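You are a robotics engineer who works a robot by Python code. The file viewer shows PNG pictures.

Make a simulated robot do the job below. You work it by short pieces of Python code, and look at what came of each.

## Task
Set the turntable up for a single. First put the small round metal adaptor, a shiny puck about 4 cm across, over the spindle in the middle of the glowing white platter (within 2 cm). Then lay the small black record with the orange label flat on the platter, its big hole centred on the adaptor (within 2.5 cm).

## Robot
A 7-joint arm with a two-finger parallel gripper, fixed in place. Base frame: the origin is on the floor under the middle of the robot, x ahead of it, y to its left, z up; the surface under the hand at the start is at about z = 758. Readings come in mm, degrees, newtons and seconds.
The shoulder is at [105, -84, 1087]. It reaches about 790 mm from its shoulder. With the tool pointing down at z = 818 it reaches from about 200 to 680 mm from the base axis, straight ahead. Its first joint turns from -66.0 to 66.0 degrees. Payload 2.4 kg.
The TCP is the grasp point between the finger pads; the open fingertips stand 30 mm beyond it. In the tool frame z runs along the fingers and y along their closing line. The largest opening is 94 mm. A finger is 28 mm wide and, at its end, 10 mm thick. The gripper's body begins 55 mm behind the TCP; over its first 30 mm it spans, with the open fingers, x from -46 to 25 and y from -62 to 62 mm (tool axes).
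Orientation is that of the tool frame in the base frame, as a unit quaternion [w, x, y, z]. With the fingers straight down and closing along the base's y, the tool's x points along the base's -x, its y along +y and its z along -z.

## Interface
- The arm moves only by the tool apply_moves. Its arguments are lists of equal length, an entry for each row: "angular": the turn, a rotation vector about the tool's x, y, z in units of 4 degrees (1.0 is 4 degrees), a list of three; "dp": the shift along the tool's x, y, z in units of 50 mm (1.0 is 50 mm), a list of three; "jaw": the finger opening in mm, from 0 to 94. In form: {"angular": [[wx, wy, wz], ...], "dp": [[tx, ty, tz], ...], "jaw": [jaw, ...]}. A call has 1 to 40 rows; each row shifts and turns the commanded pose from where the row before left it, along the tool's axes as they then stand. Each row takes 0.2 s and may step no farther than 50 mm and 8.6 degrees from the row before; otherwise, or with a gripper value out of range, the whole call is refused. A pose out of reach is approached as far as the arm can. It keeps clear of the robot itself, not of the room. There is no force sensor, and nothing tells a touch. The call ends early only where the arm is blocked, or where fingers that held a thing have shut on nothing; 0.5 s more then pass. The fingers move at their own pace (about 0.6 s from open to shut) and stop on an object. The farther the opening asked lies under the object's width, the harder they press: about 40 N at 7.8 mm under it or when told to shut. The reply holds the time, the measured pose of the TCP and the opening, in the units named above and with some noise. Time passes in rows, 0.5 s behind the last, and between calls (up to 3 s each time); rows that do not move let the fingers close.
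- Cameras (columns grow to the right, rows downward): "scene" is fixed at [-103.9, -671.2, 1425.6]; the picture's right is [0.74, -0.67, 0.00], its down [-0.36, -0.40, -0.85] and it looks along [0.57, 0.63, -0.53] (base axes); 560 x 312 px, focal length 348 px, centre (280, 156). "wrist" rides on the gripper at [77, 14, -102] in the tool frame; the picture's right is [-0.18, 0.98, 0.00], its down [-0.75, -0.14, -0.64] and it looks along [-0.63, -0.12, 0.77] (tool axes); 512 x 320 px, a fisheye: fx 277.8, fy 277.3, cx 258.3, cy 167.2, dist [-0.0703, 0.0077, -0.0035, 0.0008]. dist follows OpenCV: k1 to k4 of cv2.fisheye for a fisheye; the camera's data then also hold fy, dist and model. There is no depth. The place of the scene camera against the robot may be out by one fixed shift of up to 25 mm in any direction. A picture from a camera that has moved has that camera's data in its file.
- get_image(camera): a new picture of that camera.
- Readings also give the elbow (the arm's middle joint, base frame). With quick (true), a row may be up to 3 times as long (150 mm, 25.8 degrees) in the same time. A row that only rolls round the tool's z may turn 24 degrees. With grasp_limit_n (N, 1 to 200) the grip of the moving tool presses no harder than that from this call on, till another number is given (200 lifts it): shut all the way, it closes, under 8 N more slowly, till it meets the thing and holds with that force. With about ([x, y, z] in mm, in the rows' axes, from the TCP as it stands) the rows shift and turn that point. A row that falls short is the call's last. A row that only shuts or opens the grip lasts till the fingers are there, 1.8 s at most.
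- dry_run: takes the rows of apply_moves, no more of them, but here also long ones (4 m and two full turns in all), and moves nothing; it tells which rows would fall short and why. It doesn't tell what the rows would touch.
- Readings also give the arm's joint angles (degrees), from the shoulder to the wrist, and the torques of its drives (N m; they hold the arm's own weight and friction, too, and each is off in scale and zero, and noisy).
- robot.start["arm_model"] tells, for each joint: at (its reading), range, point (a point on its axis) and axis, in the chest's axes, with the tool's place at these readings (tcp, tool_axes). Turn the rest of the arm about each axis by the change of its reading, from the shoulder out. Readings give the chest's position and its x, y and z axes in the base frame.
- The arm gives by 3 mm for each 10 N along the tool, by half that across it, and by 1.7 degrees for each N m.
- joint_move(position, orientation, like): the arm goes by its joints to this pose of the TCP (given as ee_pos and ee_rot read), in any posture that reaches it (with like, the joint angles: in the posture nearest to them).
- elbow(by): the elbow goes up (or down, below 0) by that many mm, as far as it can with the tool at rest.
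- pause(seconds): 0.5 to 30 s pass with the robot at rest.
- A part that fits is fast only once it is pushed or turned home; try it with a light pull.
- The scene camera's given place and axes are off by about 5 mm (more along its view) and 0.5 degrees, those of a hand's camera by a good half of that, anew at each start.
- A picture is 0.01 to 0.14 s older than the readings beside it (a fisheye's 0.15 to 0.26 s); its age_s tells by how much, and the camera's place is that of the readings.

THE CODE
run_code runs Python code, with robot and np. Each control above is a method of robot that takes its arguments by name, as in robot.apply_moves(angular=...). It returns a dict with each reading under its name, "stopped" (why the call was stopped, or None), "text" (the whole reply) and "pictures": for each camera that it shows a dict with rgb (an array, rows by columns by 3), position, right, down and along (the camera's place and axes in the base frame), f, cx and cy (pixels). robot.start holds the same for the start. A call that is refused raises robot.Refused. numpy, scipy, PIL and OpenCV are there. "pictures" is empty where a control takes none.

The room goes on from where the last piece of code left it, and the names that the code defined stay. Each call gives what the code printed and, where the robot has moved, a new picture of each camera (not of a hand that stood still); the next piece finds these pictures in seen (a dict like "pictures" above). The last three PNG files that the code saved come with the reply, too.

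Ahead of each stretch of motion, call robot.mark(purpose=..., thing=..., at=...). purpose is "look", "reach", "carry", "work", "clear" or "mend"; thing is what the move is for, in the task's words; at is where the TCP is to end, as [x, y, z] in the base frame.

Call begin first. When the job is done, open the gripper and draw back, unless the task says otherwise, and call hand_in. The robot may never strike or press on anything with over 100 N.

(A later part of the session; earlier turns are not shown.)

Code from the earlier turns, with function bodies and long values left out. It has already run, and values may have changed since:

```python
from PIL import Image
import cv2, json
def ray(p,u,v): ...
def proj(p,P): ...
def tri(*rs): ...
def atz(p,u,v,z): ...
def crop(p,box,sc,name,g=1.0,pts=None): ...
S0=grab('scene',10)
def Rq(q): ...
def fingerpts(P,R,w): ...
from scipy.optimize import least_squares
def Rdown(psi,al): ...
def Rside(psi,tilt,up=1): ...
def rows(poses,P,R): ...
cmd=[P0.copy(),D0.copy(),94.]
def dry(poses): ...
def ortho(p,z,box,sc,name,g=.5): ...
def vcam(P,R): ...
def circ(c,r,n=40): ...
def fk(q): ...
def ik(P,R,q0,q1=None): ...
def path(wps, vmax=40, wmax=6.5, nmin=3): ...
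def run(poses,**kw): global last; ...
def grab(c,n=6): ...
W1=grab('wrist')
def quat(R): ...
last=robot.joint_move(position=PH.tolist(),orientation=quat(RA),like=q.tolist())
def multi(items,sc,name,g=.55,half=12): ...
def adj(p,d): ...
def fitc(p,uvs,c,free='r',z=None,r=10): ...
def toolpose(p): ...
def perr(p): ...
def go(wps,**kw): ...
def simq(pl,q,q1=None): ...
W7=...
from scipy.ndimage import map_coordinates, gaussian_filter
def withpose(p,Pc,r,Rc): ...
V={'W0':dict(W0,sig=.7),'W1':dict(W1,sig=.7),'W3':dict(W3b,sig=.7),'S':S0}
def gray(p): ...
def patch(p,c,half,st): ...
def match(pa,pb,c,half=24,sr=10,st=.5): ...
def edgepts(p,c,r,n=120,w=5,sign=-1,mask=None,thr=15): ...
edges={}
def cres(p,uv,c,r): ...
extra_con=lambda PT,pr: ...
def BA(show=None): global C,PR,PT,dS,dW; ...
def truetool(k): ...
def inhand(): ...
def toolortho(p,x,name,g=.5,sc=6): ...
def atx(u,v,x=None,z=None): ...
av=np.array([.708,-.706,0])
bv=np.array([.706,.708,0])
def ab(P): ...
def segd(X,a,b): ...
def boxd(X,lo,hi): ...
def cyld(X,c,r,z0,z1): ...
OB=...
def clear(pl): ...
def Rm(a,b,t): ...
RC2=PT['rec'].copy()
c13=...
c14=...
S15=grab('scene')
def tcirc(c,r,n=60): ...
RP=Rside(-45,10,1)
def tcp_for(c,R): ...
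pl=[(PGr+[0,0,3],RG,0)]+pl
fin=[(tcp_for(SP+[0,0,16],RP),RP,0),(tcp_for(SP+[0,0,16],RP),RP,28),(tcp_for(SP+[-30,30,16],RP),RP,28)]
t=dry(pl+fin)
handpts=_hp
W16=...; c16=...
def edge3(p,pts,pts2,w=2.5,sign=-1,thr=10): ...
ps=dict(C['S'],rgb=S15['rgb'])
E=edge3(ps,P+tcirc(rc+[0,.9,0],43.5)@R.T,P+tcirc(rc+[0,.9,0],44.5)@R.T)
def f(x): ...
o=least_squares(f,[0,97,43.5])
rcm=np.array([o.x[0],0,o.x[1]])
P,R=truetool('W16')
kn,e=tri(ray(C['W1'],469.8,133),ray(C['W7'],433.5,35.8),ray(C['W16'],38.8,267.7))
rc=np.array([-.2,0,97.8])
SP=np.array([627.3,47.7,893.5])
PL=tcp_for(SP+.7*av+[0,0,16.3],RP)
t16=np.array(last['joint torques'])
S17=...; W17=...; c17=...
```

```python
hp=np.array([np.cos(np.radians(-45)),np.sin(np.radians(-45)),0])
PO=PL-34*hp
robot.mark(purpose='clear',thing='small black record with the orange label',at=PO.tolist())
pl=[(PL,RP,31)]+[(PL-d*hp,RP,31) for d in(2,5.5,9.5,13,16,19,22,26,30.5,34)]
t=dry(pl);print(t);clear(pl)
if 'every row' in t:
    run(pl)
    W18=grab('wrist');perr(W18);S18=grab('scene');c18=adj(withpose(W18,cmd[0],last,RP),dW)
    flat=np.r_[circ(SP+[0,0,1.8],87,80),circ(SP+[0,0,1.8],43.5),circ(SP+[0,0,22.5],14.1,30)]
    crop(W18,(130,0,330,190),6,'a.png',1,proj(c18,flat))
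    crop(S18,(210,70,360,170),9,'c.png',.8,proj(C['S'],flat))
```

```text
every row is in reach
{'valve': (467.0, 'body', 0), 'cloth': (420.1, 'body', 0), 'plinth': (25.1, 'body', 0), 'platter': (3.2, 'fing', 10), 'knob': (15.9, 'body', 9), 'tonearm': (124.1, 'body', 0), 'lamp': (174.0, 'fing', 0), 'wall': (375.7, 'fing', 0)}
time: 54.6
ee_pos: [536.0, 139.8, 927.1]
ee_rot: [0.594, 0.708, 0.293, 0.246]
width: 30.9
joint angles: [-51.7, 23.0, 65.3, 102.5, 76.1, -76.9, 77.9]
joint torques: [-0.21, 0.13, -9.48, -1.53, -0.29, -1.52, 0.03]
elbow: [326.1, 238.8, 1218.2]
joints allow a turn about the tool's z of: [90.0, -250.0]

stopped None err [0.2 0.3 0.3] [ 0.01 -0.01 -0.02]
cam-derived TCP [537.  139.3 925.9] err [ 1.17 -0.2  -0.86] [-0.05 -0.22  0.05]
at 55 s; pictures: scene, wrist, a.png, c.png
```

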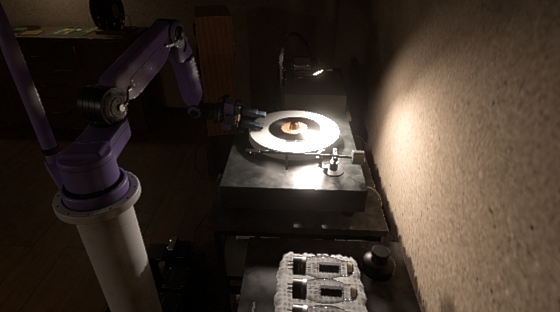

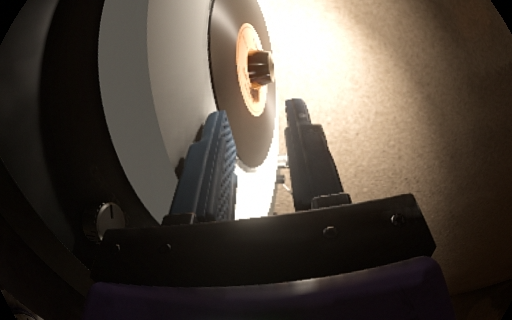

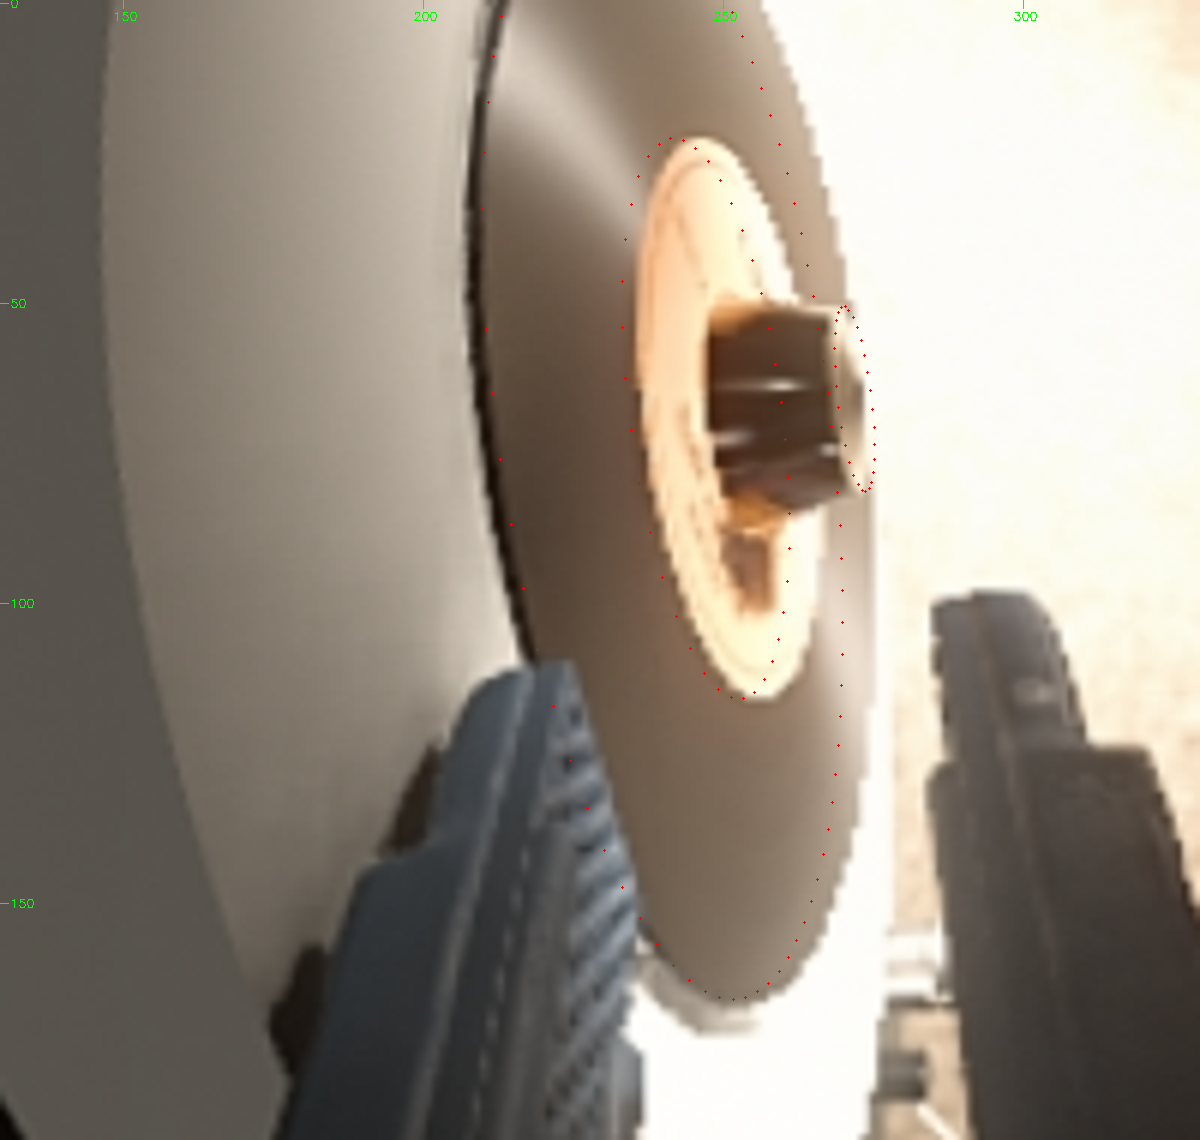

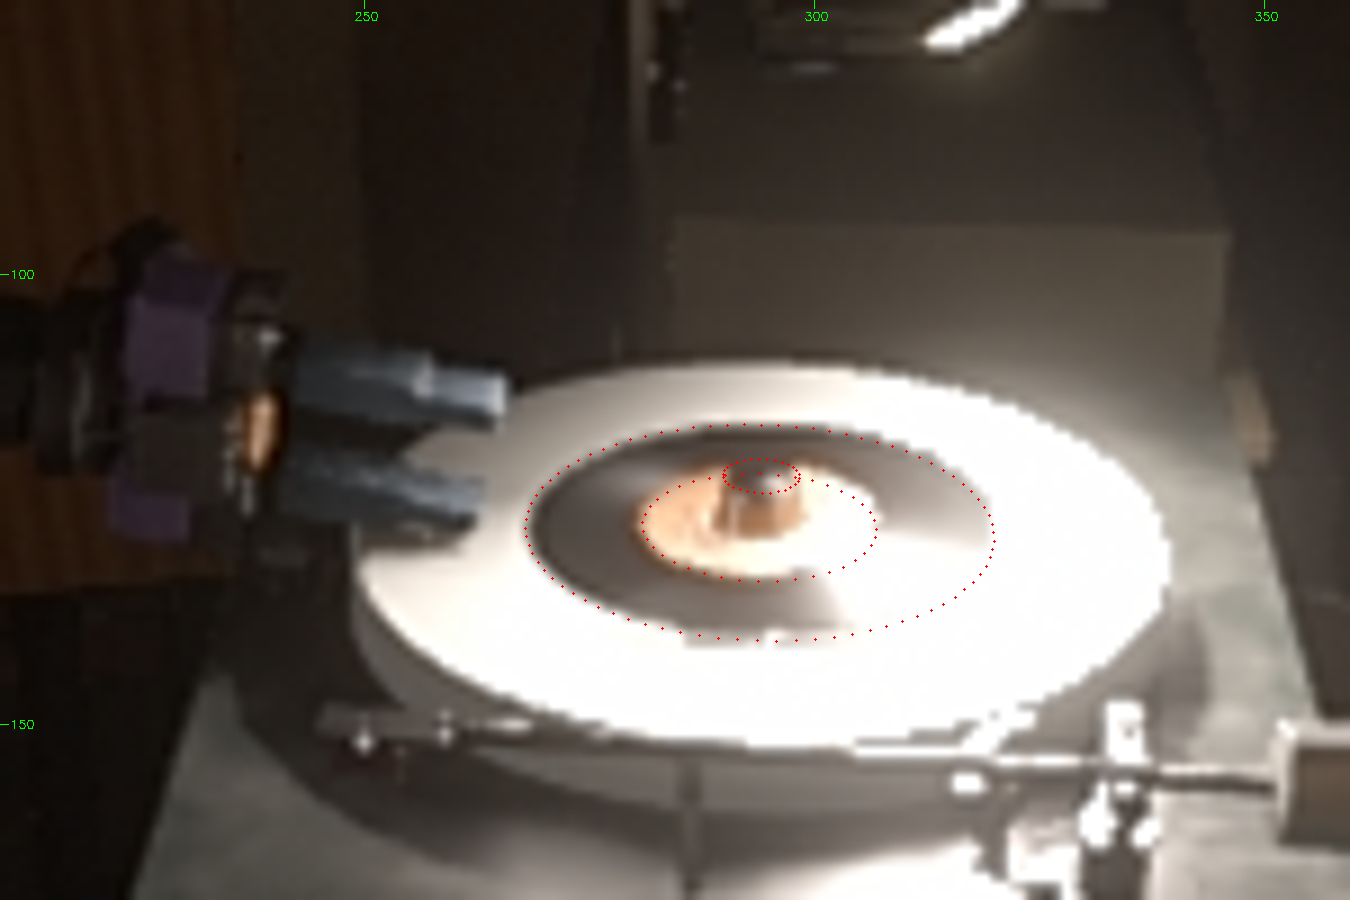

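```python
W19=grab('wrist');S19=grab('scene')
ims=[]
for nm,c,w in(('W1',C['W1'],W1),('W7',C['W7'],W7),('W16',C['W16'],W16),('W17',c17,W17),('W18',c18,W18),('W19',c18,W19)):
    ortho(dict(c,rgb=w['rgb']),871.2,(480,550,155,225),7,'t.tmp.bmp',.4);a=np.array(Image.open('t.tmp.bmp'));cv2.putText(a,nm,(200,40),0,.8,(255,255,0));ims.append(a)
Image.fromarray(np.vstack([np.hstack(ims[:3]),np.hstack(ims[3:])])).save('a.png')
g=lambda p:cv2.resize((255*(p['rgb']/255)**.55).astype(np.uint8),None,fx=2.4,fy=2.4,interpolation=cv2.INTER_CUBIC)
Image.fromarray(np.vstack([g(S17),g(S19)])).save('b.png')
Image.fromarray(np.vstack([g(W17),g(W19)])).save('c.png')
```

```text
at 55 s; pictures: a.png, b.png, c.png
```

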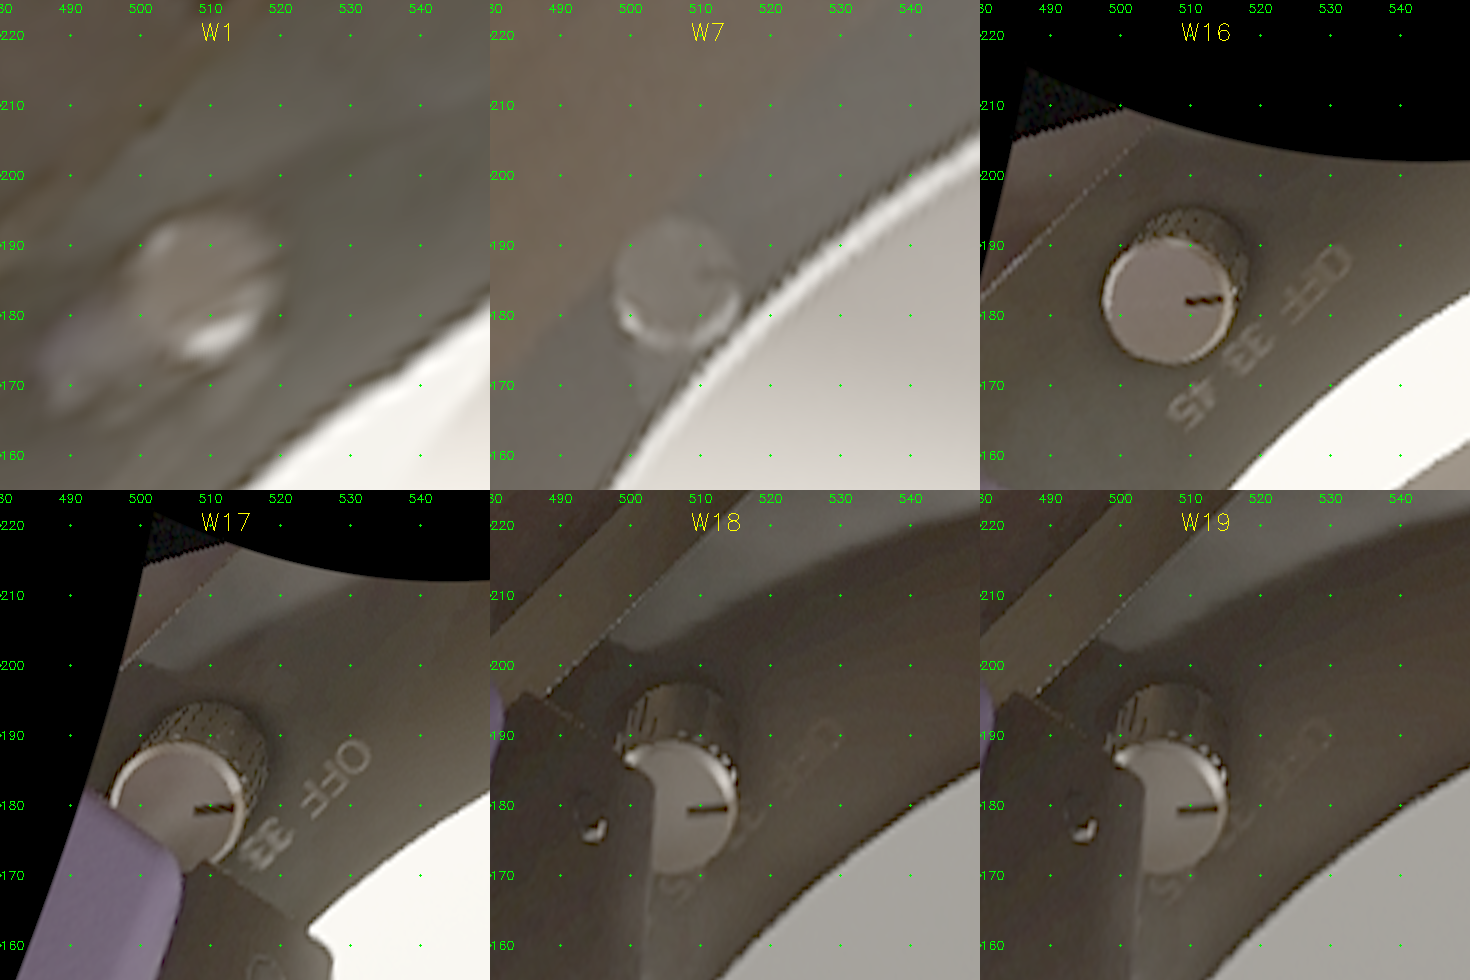

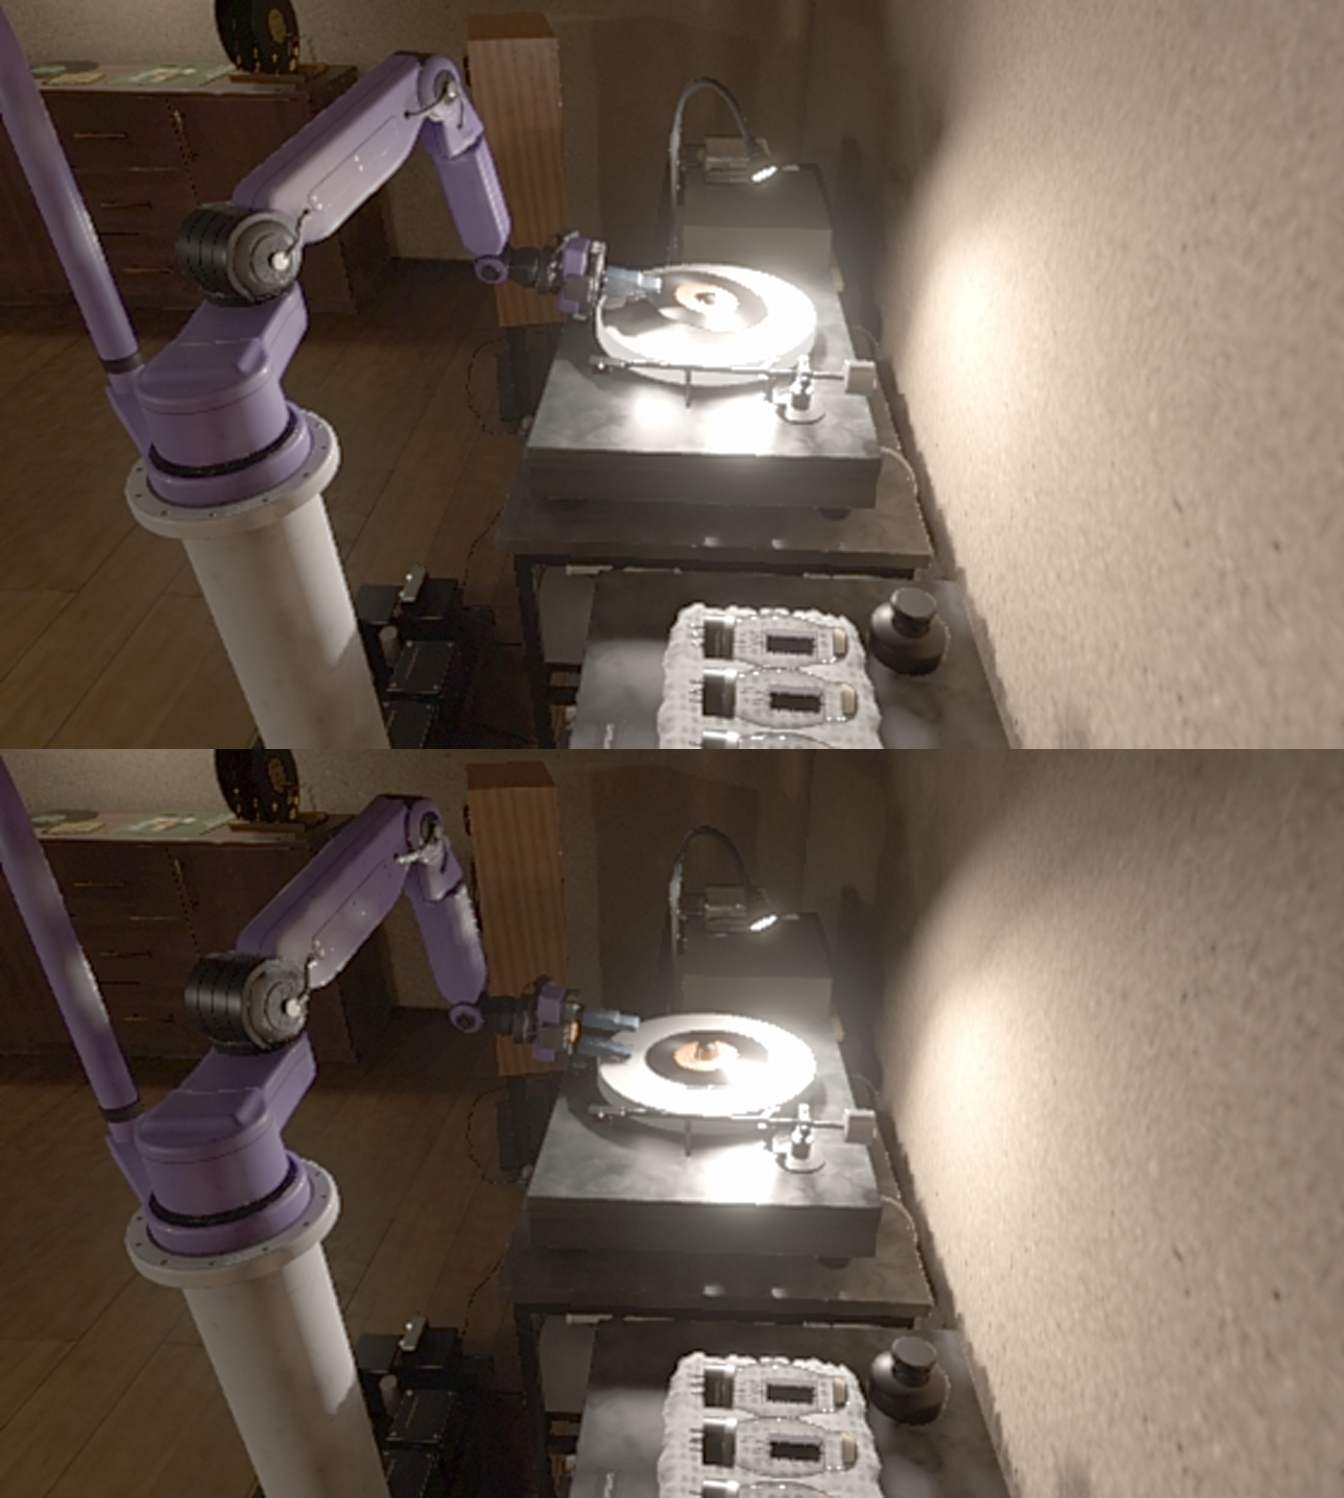

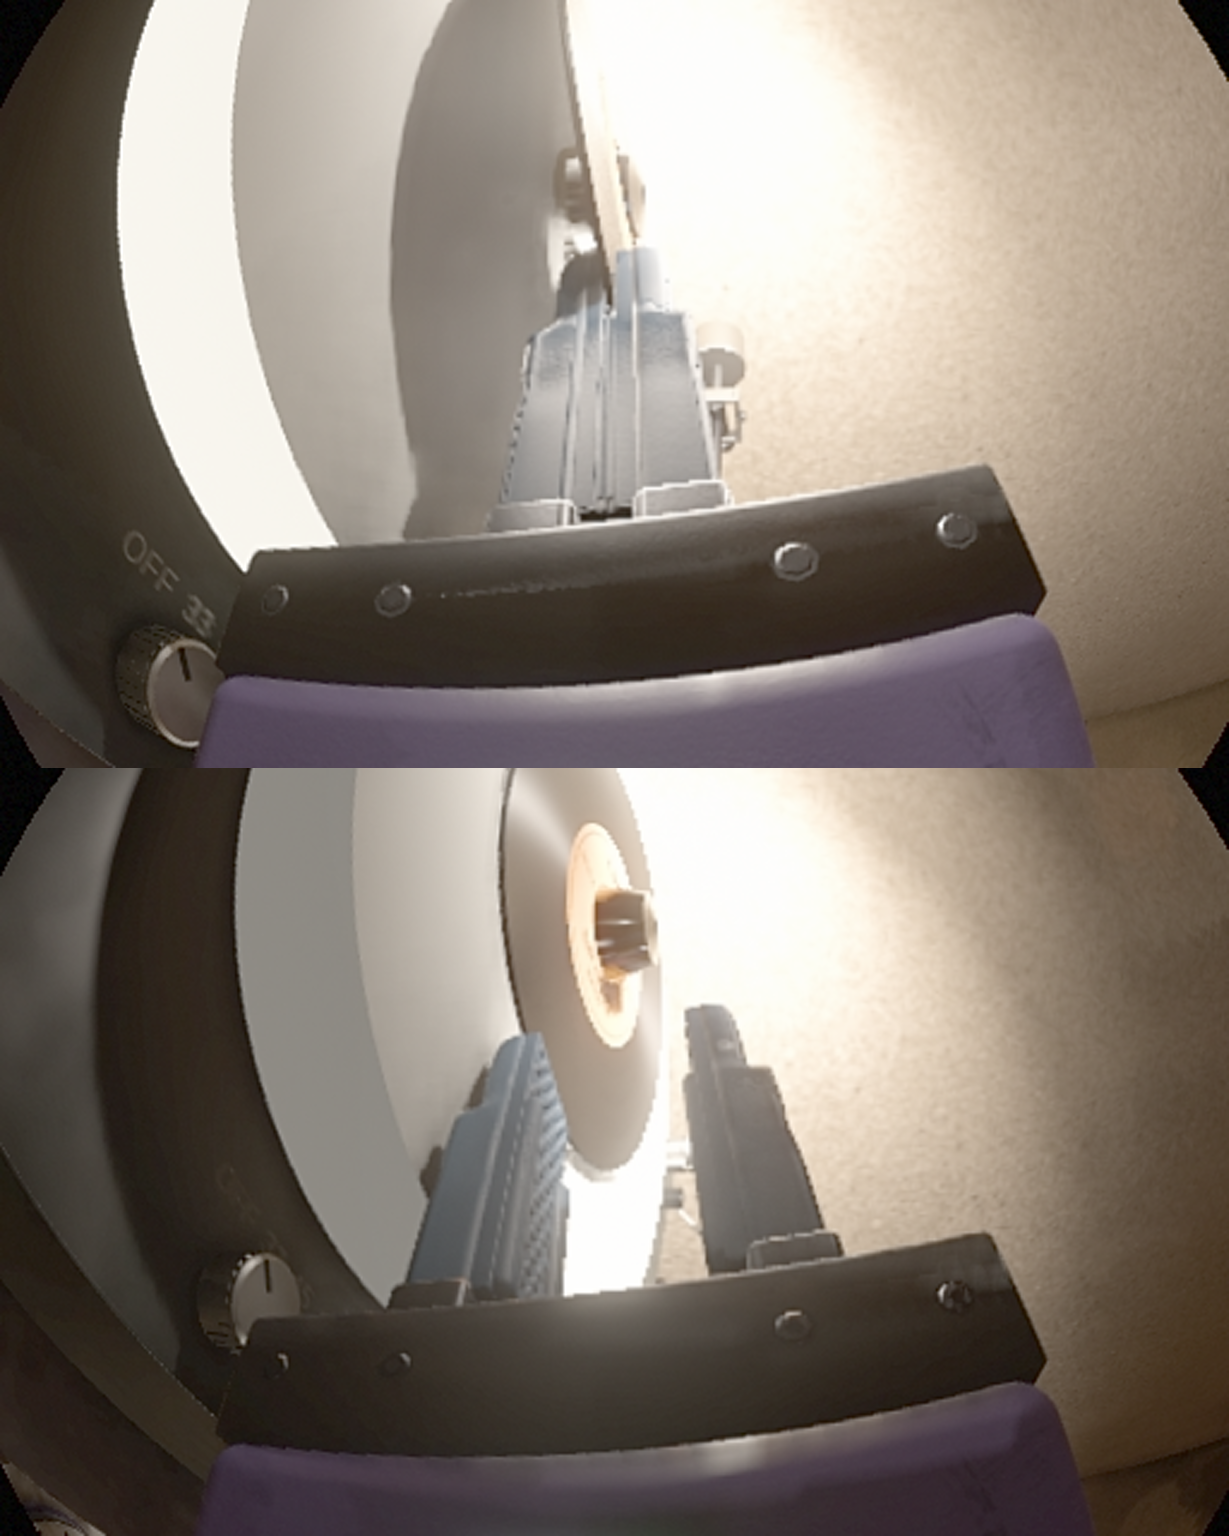

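```python
def disc(x,r,n=90):
    c=SP+x[0]*av+x[1]*bv+[0,0,x[2]];t=np.linspace(0,2*np.pi,n,endpoint=False)
    u=av+[0,0,np.tan(np.radians(x[3]))];v=bv+[0,0,np.tan(np.radians(x[4]))];u/=np.linalg.norm(u);v/=np.linalg.norm(v)
    return c+r*np.cos(t)[:,None]*u+r*np.sin(t)[:,None]*v
def fitrec(p,x0,mask,name='a.png',box=(130,0,330,190)):
    x=np.array(x0,float)
    for it in range(2):
        E1=[e for e in edge3(p,disc(x,43.4),disc(x,44.4),w=3) if mask(*e[1],'l')]
        E2=[e for e in edge3(p,disc(x,86.6),disc(x,87.6),w=3,sign=1) if mask(*e[1],'r')]
        def f(x):
            a=proj(p,disc(x,43.4));b=proj(p,disc(x,86.6));return [(a[i]-uv)@nn for i,uv,nn in E1]+[(b[i]-uv)@nn for i,uv,nn in E2]+list(x[:2]*.3)
        o=least_squares(f,x,loss='soft_l1');x=o.x
    print('da,db,top height,tilt a,tilt b',x.round(2),len(E1),len(E2),np.std(o.fun).round(2))
    crop(p,box,6,name,1,proj(p,np.r_[disc(x,43.4,40),disc(x,86.6)]));return x
m18=lambda u,v,k:(v>2 and u>250) if k=='r' else not(u>250 and 46<v<90)
x18=fitrec(dict(c18,rgb=W19['rgb']),[0,0,5,2.1,0],m18)
r=robot.pause(seconds=1.5);W20=grab('wrist')
x20=fitrec(dict(c18,rgb=W20['rgb']),x18,m18)
```

```text
da,db,top height,tilt a,tilt b [-1.52  0.02  5.83  2.23 -0.49] 72 43 0.39
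da,db,top height,tilt a,tilt b [-0.84  0.01  5.74  2.22 -0.37] 73 44 0.46
at 56 s; pictures: scene, wrist, a.png
```

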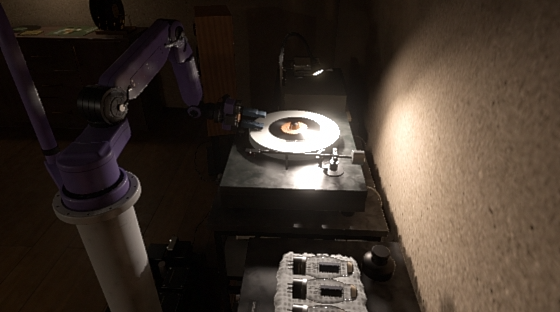

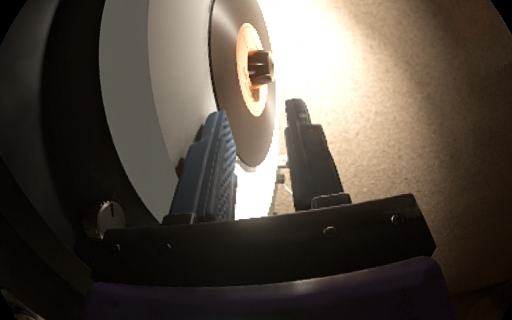

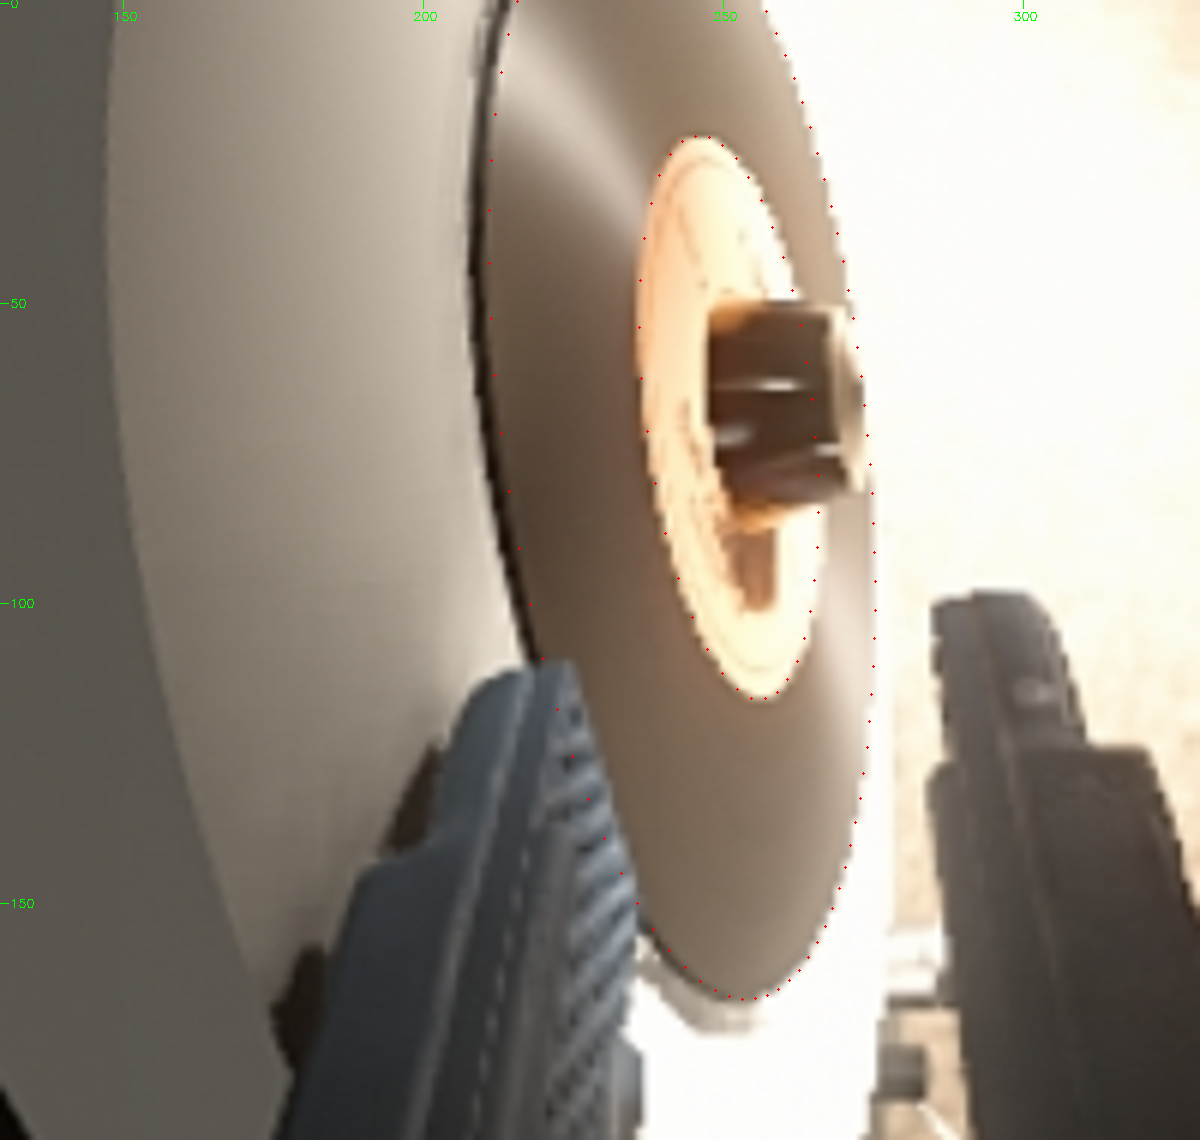

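```python
RQ=Rside(-45,25,1);tip=np.array([0,-26,29.])
def tp(r,z,R): return SP-r*hp+[0,0,z]-R@tip
Ra_=Rside(-45,14,1);Rb_=Rside(-45,23,1)
wps=[(tp(101,16,Ra_),Ra_,31),(tp(50,20,Rb_),Rb_,31),(tp(31,11,RQ),RQ,31)]
pl=path(wps,vmax=13,wmax=3)+[(tp(31,z,RQ),RQ,31) for z in(8.5,6.3,4.5,3,1.8,.9)]
t=dry(pl);print(len(pl),t);clear(pl)
print({k:v[:,2].min().round(1) for k,v in handpts(*pl[-1]).items()})
t20=np.array(last['joint torques'])
if 'every row' in t:
    robot.mark(purpose='work',thing='small black record with the orange label',at=pl[-1][0].tolist())
    run(pl)
    W21=grab('wrist');perr(W21);S21=grab('scene');c21=adj(withpose(W21,cmd[0],last,RQ),dW)
    crop(W21,(130,0,330,230),6,'a.png',1,proj(c21,np.r_[flat,circ(SP,151.5,120)]))
    crop(S21,(210,70,360,170),9,'c.png',.8,proj(C['S'],flat))
```

```text
16 every row is in reach
{'valve': (458.7, 'body', 15), 'cloth': (415.0, 'body', 15), 'plinth': (30.6, 'body', 0), 'platter': (1.1, 'fing', 15), 'knob': (21.4, 'body', 0), 'tonearm': (122.9, 'body', 11), 'lamp': (141.1, 'fing', 9), 'wall': (322.4, 'fing', 9)}
{'fing': np.float64(894.4), 'body': np.float64(909.1), 'wrist': np.float64(940.2), 'cam': np.float64(960.2)}
time: 59.4
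ee_pos: [594.0, 79.8, 932.4]
ee_rot: [0.498, 0.778, 0.32, 0.209]
width: 30.5
joint angles: [-42.7, 25.1, 57.8, 100.0, 74.0, -57.0, 66.8]
joint torques: [0.32, 0.44, -8.14, -1.67, -0.21, -0.78, 0.03]
elbow: [346.9, 169.6, 1251.5]
joints allow a turn about the tool's z of: [110.0, -240.0]

stopped None err [-0.6 -0.6  2.2] [-0.02 -0.55 -0.05]
cam-derived TCP [595.   80.7 930.9] err [0.43 0.29 0.71] [-0.02 -0.55 -0.02]
at 59 s; pictures: scene, wrist, a.png, c.png
```

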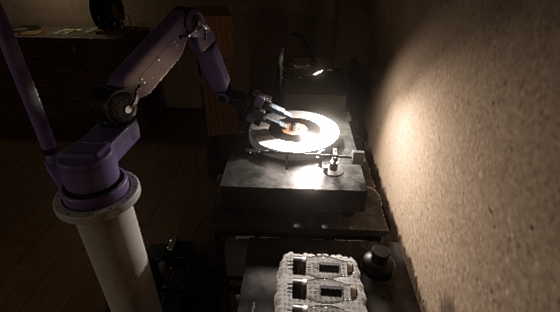

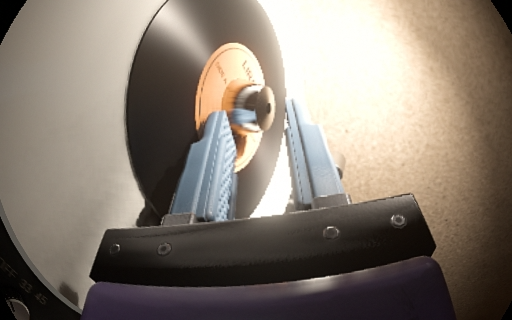

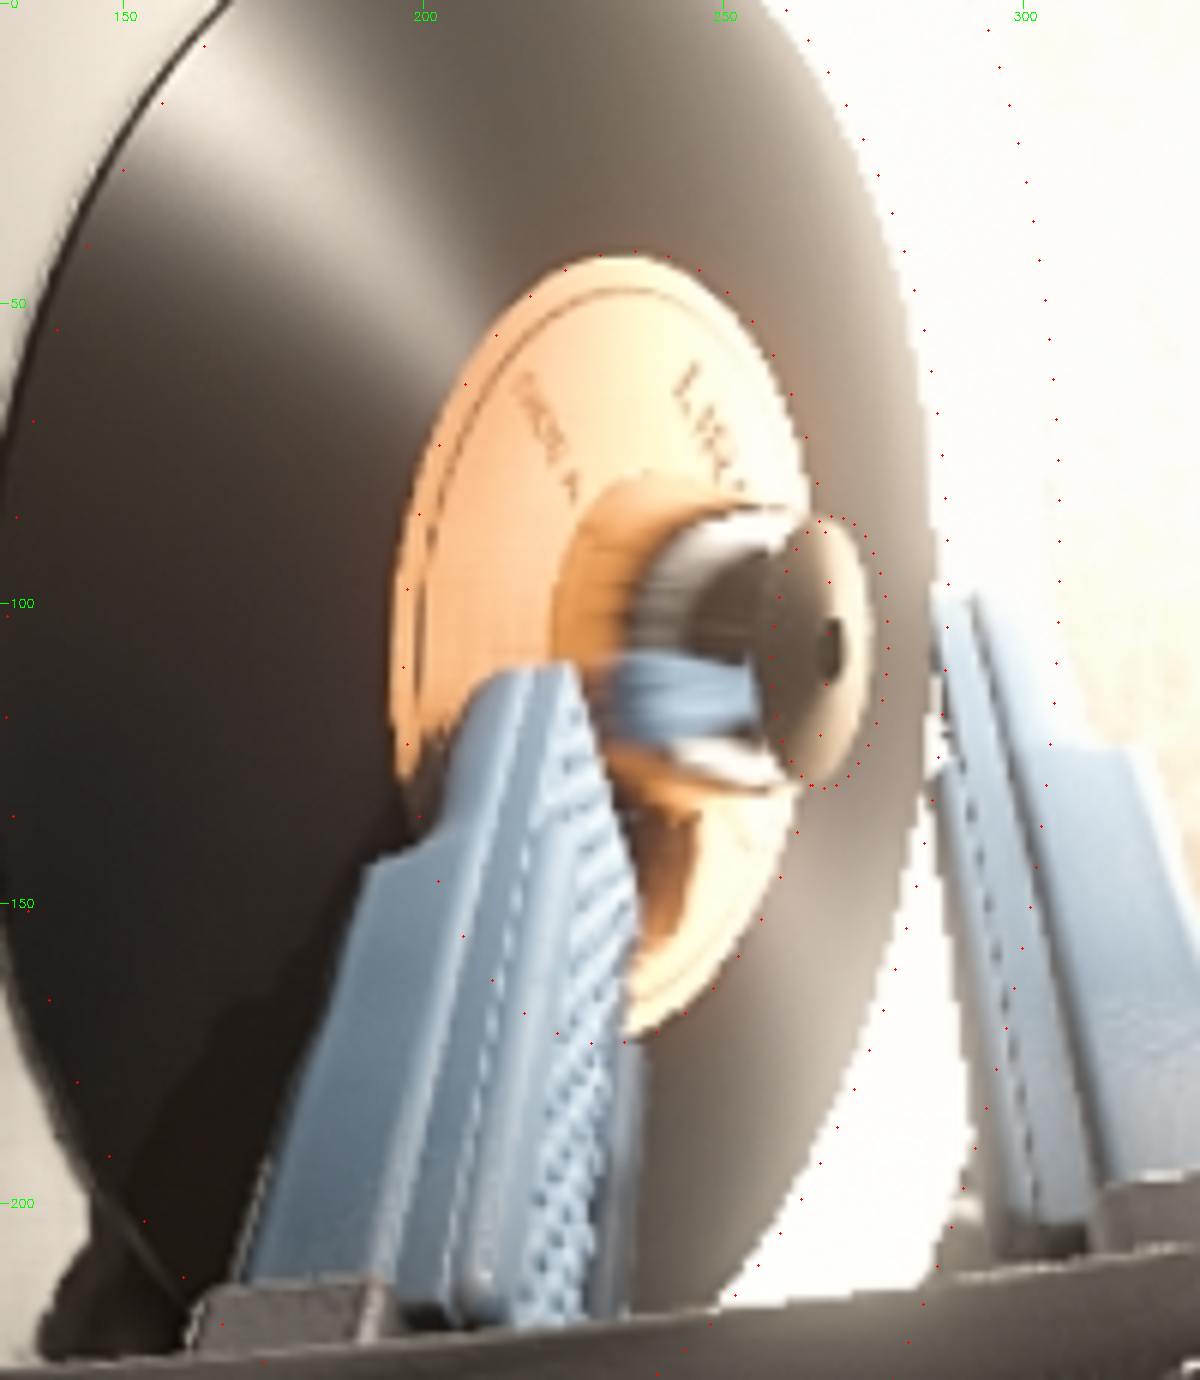

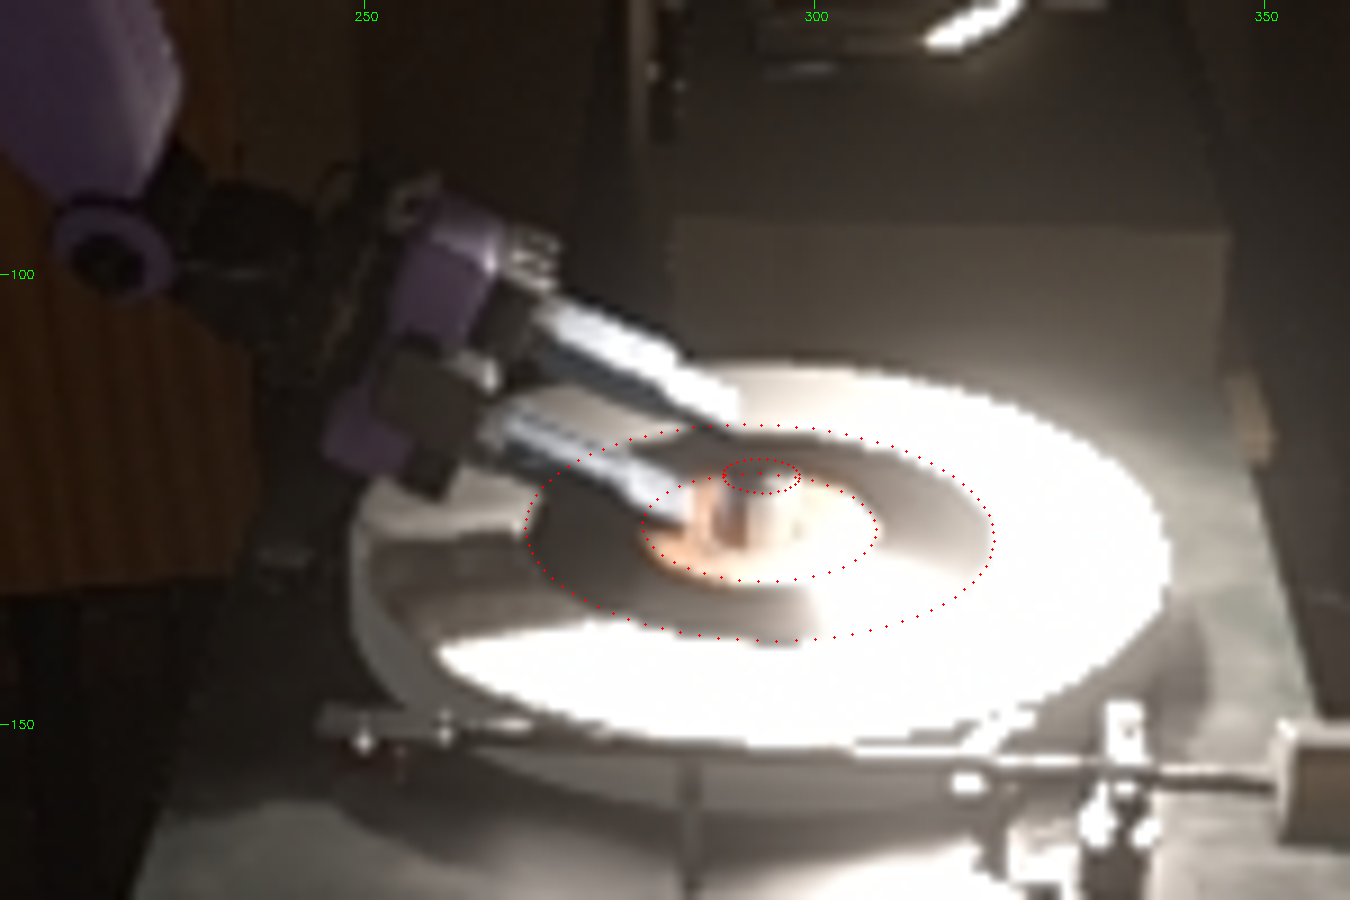

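```python
p0=cmd[0].copy();PE=p0-85*hp+[0,0,125]
sv=list(cmd);up=[(p0+[0,0,4],RQ,31),(p0+[0,0,13]-1*hp,RQ,31)];cmd[:]=list(up[-1])
pl=up+path([(p0-12*hp+[0,0,42],RQ,40),(PE,RQ,94)],vmax=26);cmd[:]=sv
t=dry(pl);print(t);clear(pl[1:])
if 'every row' in t:
    robot.mark(purpose='clear',thing='small black record with the orange label',at=PE.tolist())
    run(pl)
    W22=grab('wrist');perr(W22);S22=grab('scene');c22=adj(withpose(W22,cmd[0],last,RQ),dW)
    ac=proj(c22,SP+[0,0,18])[0]
    x22=fitrec(c22,[0,0,2,0,0],lambda u,v,k:v>3 and np.hypot(u-ac[0],v-ac[1])>19 and v<112,box=(110,0,310,170))
    crop(S22,(210,70,360,170),9,'c.png',.8,proj(C['S'],flat))
    Image.fromarray(np.vstack([g(S0),g(S22)])).save('b.png')
```

```text
every row is in reach
{'valve': (462.0, 'body', 0), 'cloth': (419.3, 'body', 0), 'plinth': (44.4, 'fing', 0), 'platter': (14.1, 'fing', 0), 'knob': (67.3, 'body', 0), 'tonearm': (123.3, 'body', 0), 'lamp': (122.5, 'fing', 3), 'wall': (323.4, 'fing', 0)}
time: 61.8
ee_pos: [533.3, 140.0, 1055.7]
ee_rot: [0.497, 0.779, 0.323, 0.206]
width: 93.9
joint angles: [-50.4, 23.3, 34.4, 111.0, 90.7, -59.6, 51.2]
joint torques: [-0.18, 0.11, -7.93, -3.19, -0.65, -1.14, -0.01]
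elbow: [251.4, 186.2, 1342.7]
joints allow a turn about the tool's z of: [120.0, -220.0]

stopped None err [-1.2 -0.5  0.5] [-0.06 -0.05  0.04]
cam-derived TCP [ 535.   140.6 1055.2] err [ 0.5   0.07 -0.02] [ 0.07 -0.1  -0.02]
da,db,top height,tilt a,tilt b [-3.1   0.23  3.45 -0.56 -0.47] 74 51 0.49
at 62 s; pictures: scene, wrist, a.png, c.png, b.png
```

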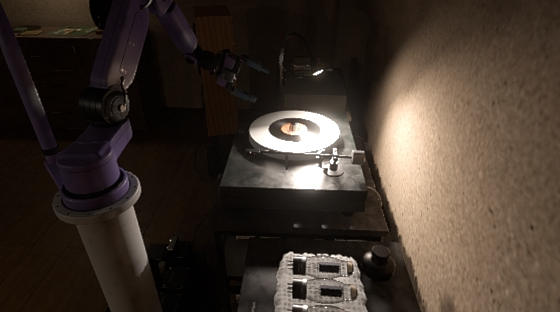

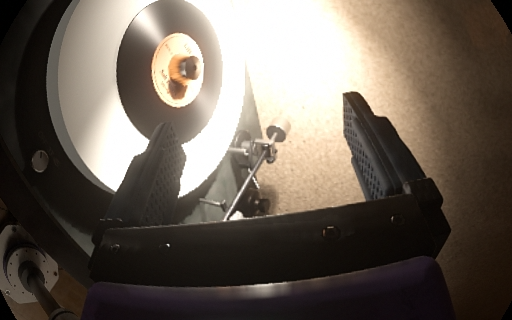

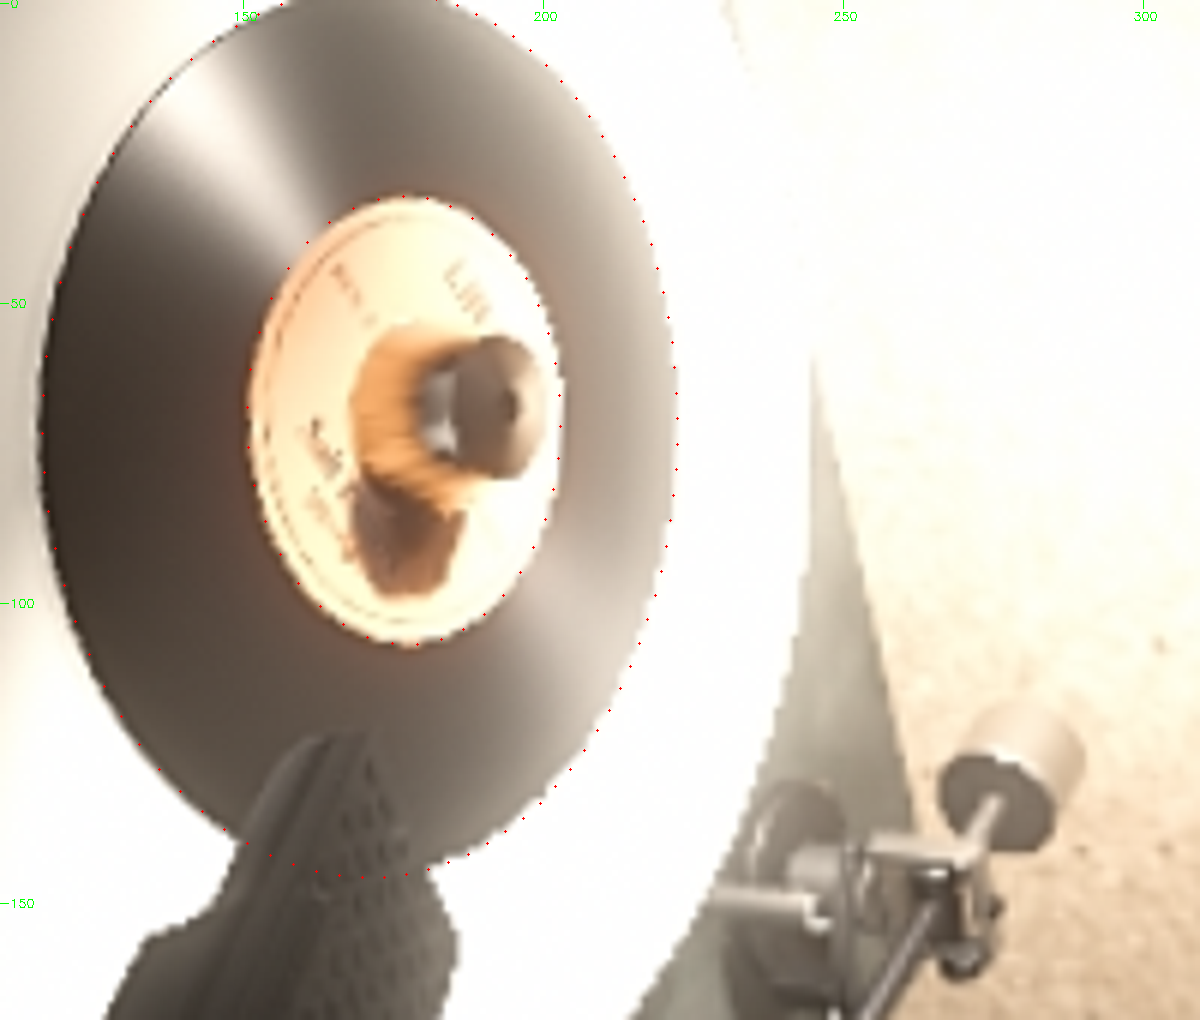

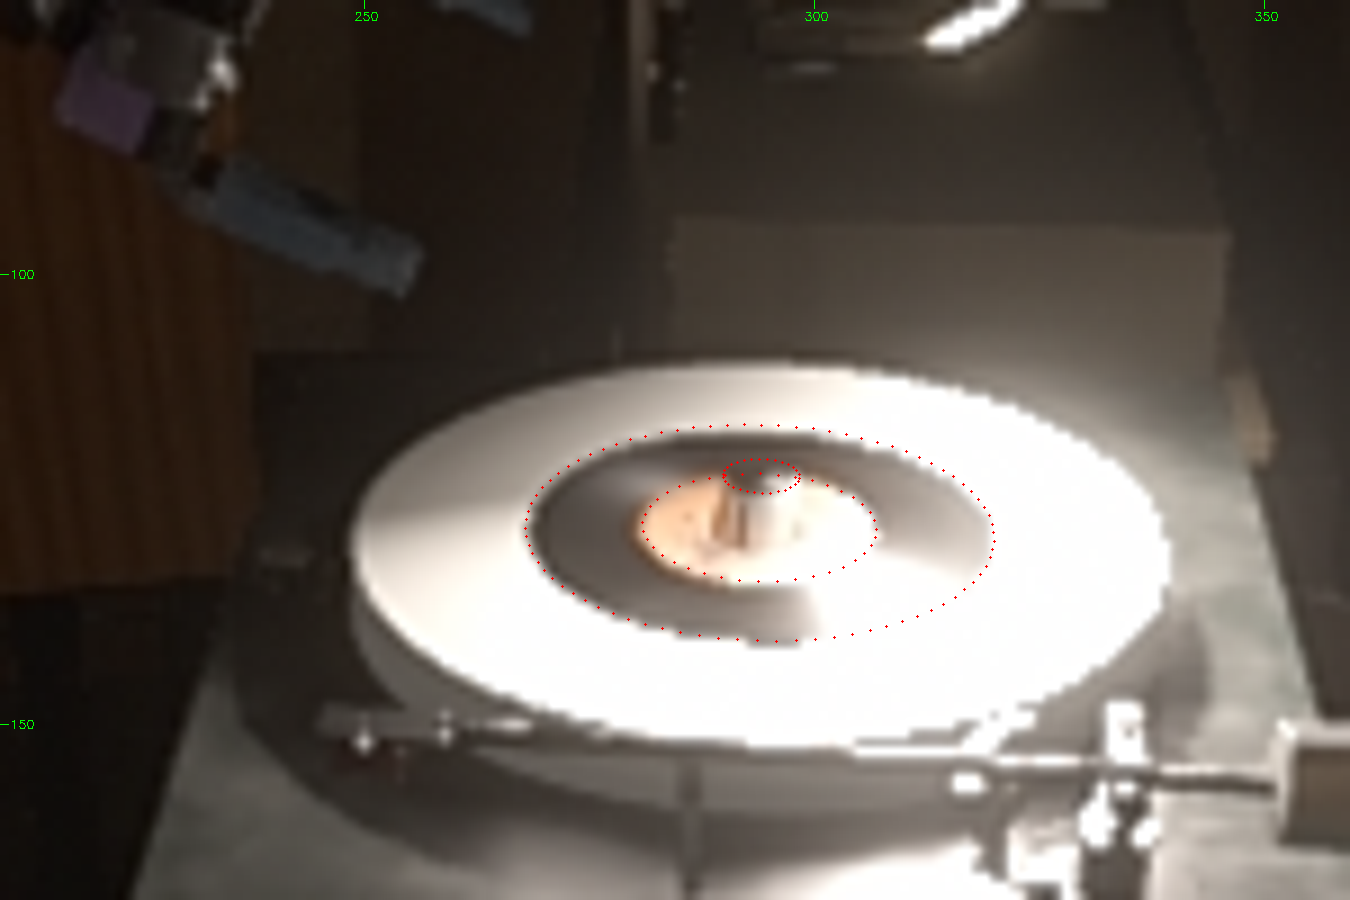

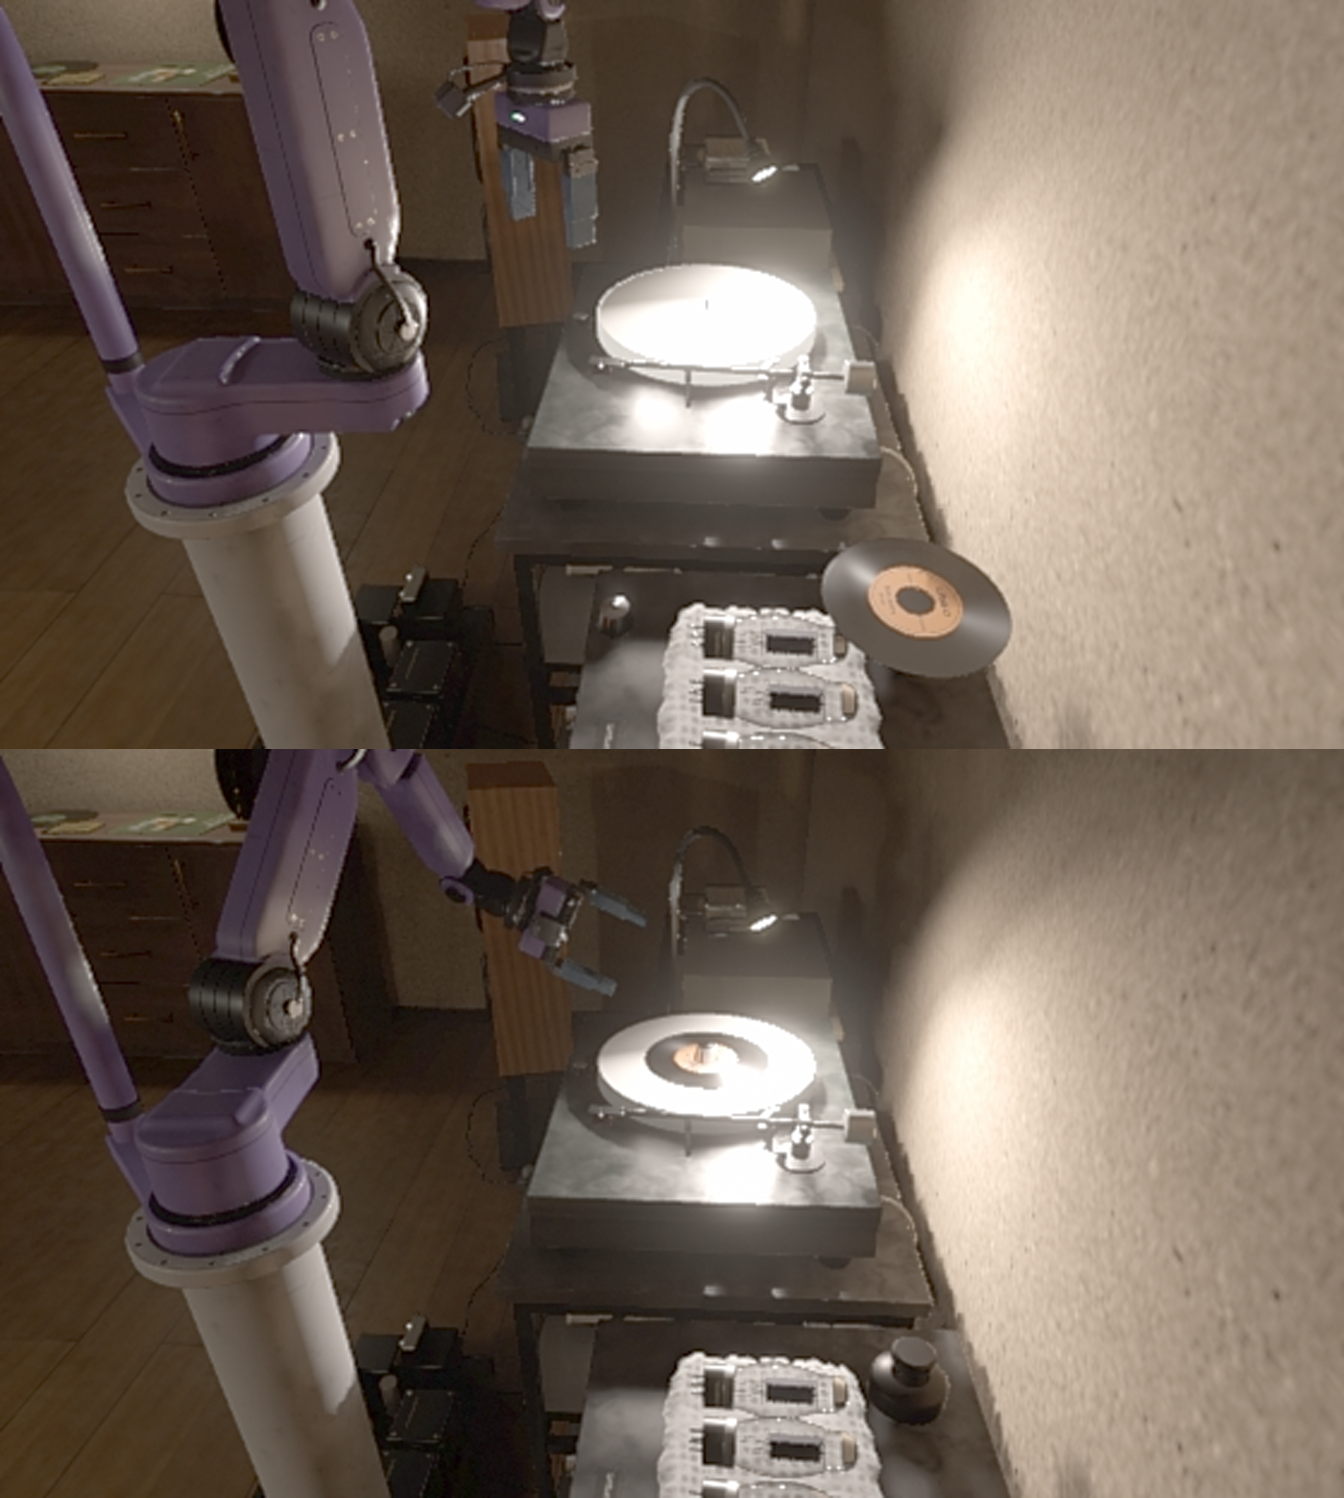

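```python
print('adaptor bore rel spindle',(atz(c22,194.2,66.5,SP[2]+24.2)-SP).round(1))
ims=[]
for nm,c in(('before',C['W16']),('now',c22)):
    ortho(c,874,(480,550,155,225),7,'t.tmp.bmp',.4);a=np.array(Image.open('t.tmp.bmp'));cv2.putText(a,nm,(200,40),0,.8,(255,255,0));ims.append(a)
Image.fromarray(np.hstack(ims)).save('a.png')
crop(W22,(40,0,260,200),5,'b.png',1,proj(c22,np.r_[flat,circ(SP,151.3,120)]))
```

```text
adaptor bore rel spindle [-0.5  1.3 24.2]
at 62 s; pictures: a.png, b.png
```

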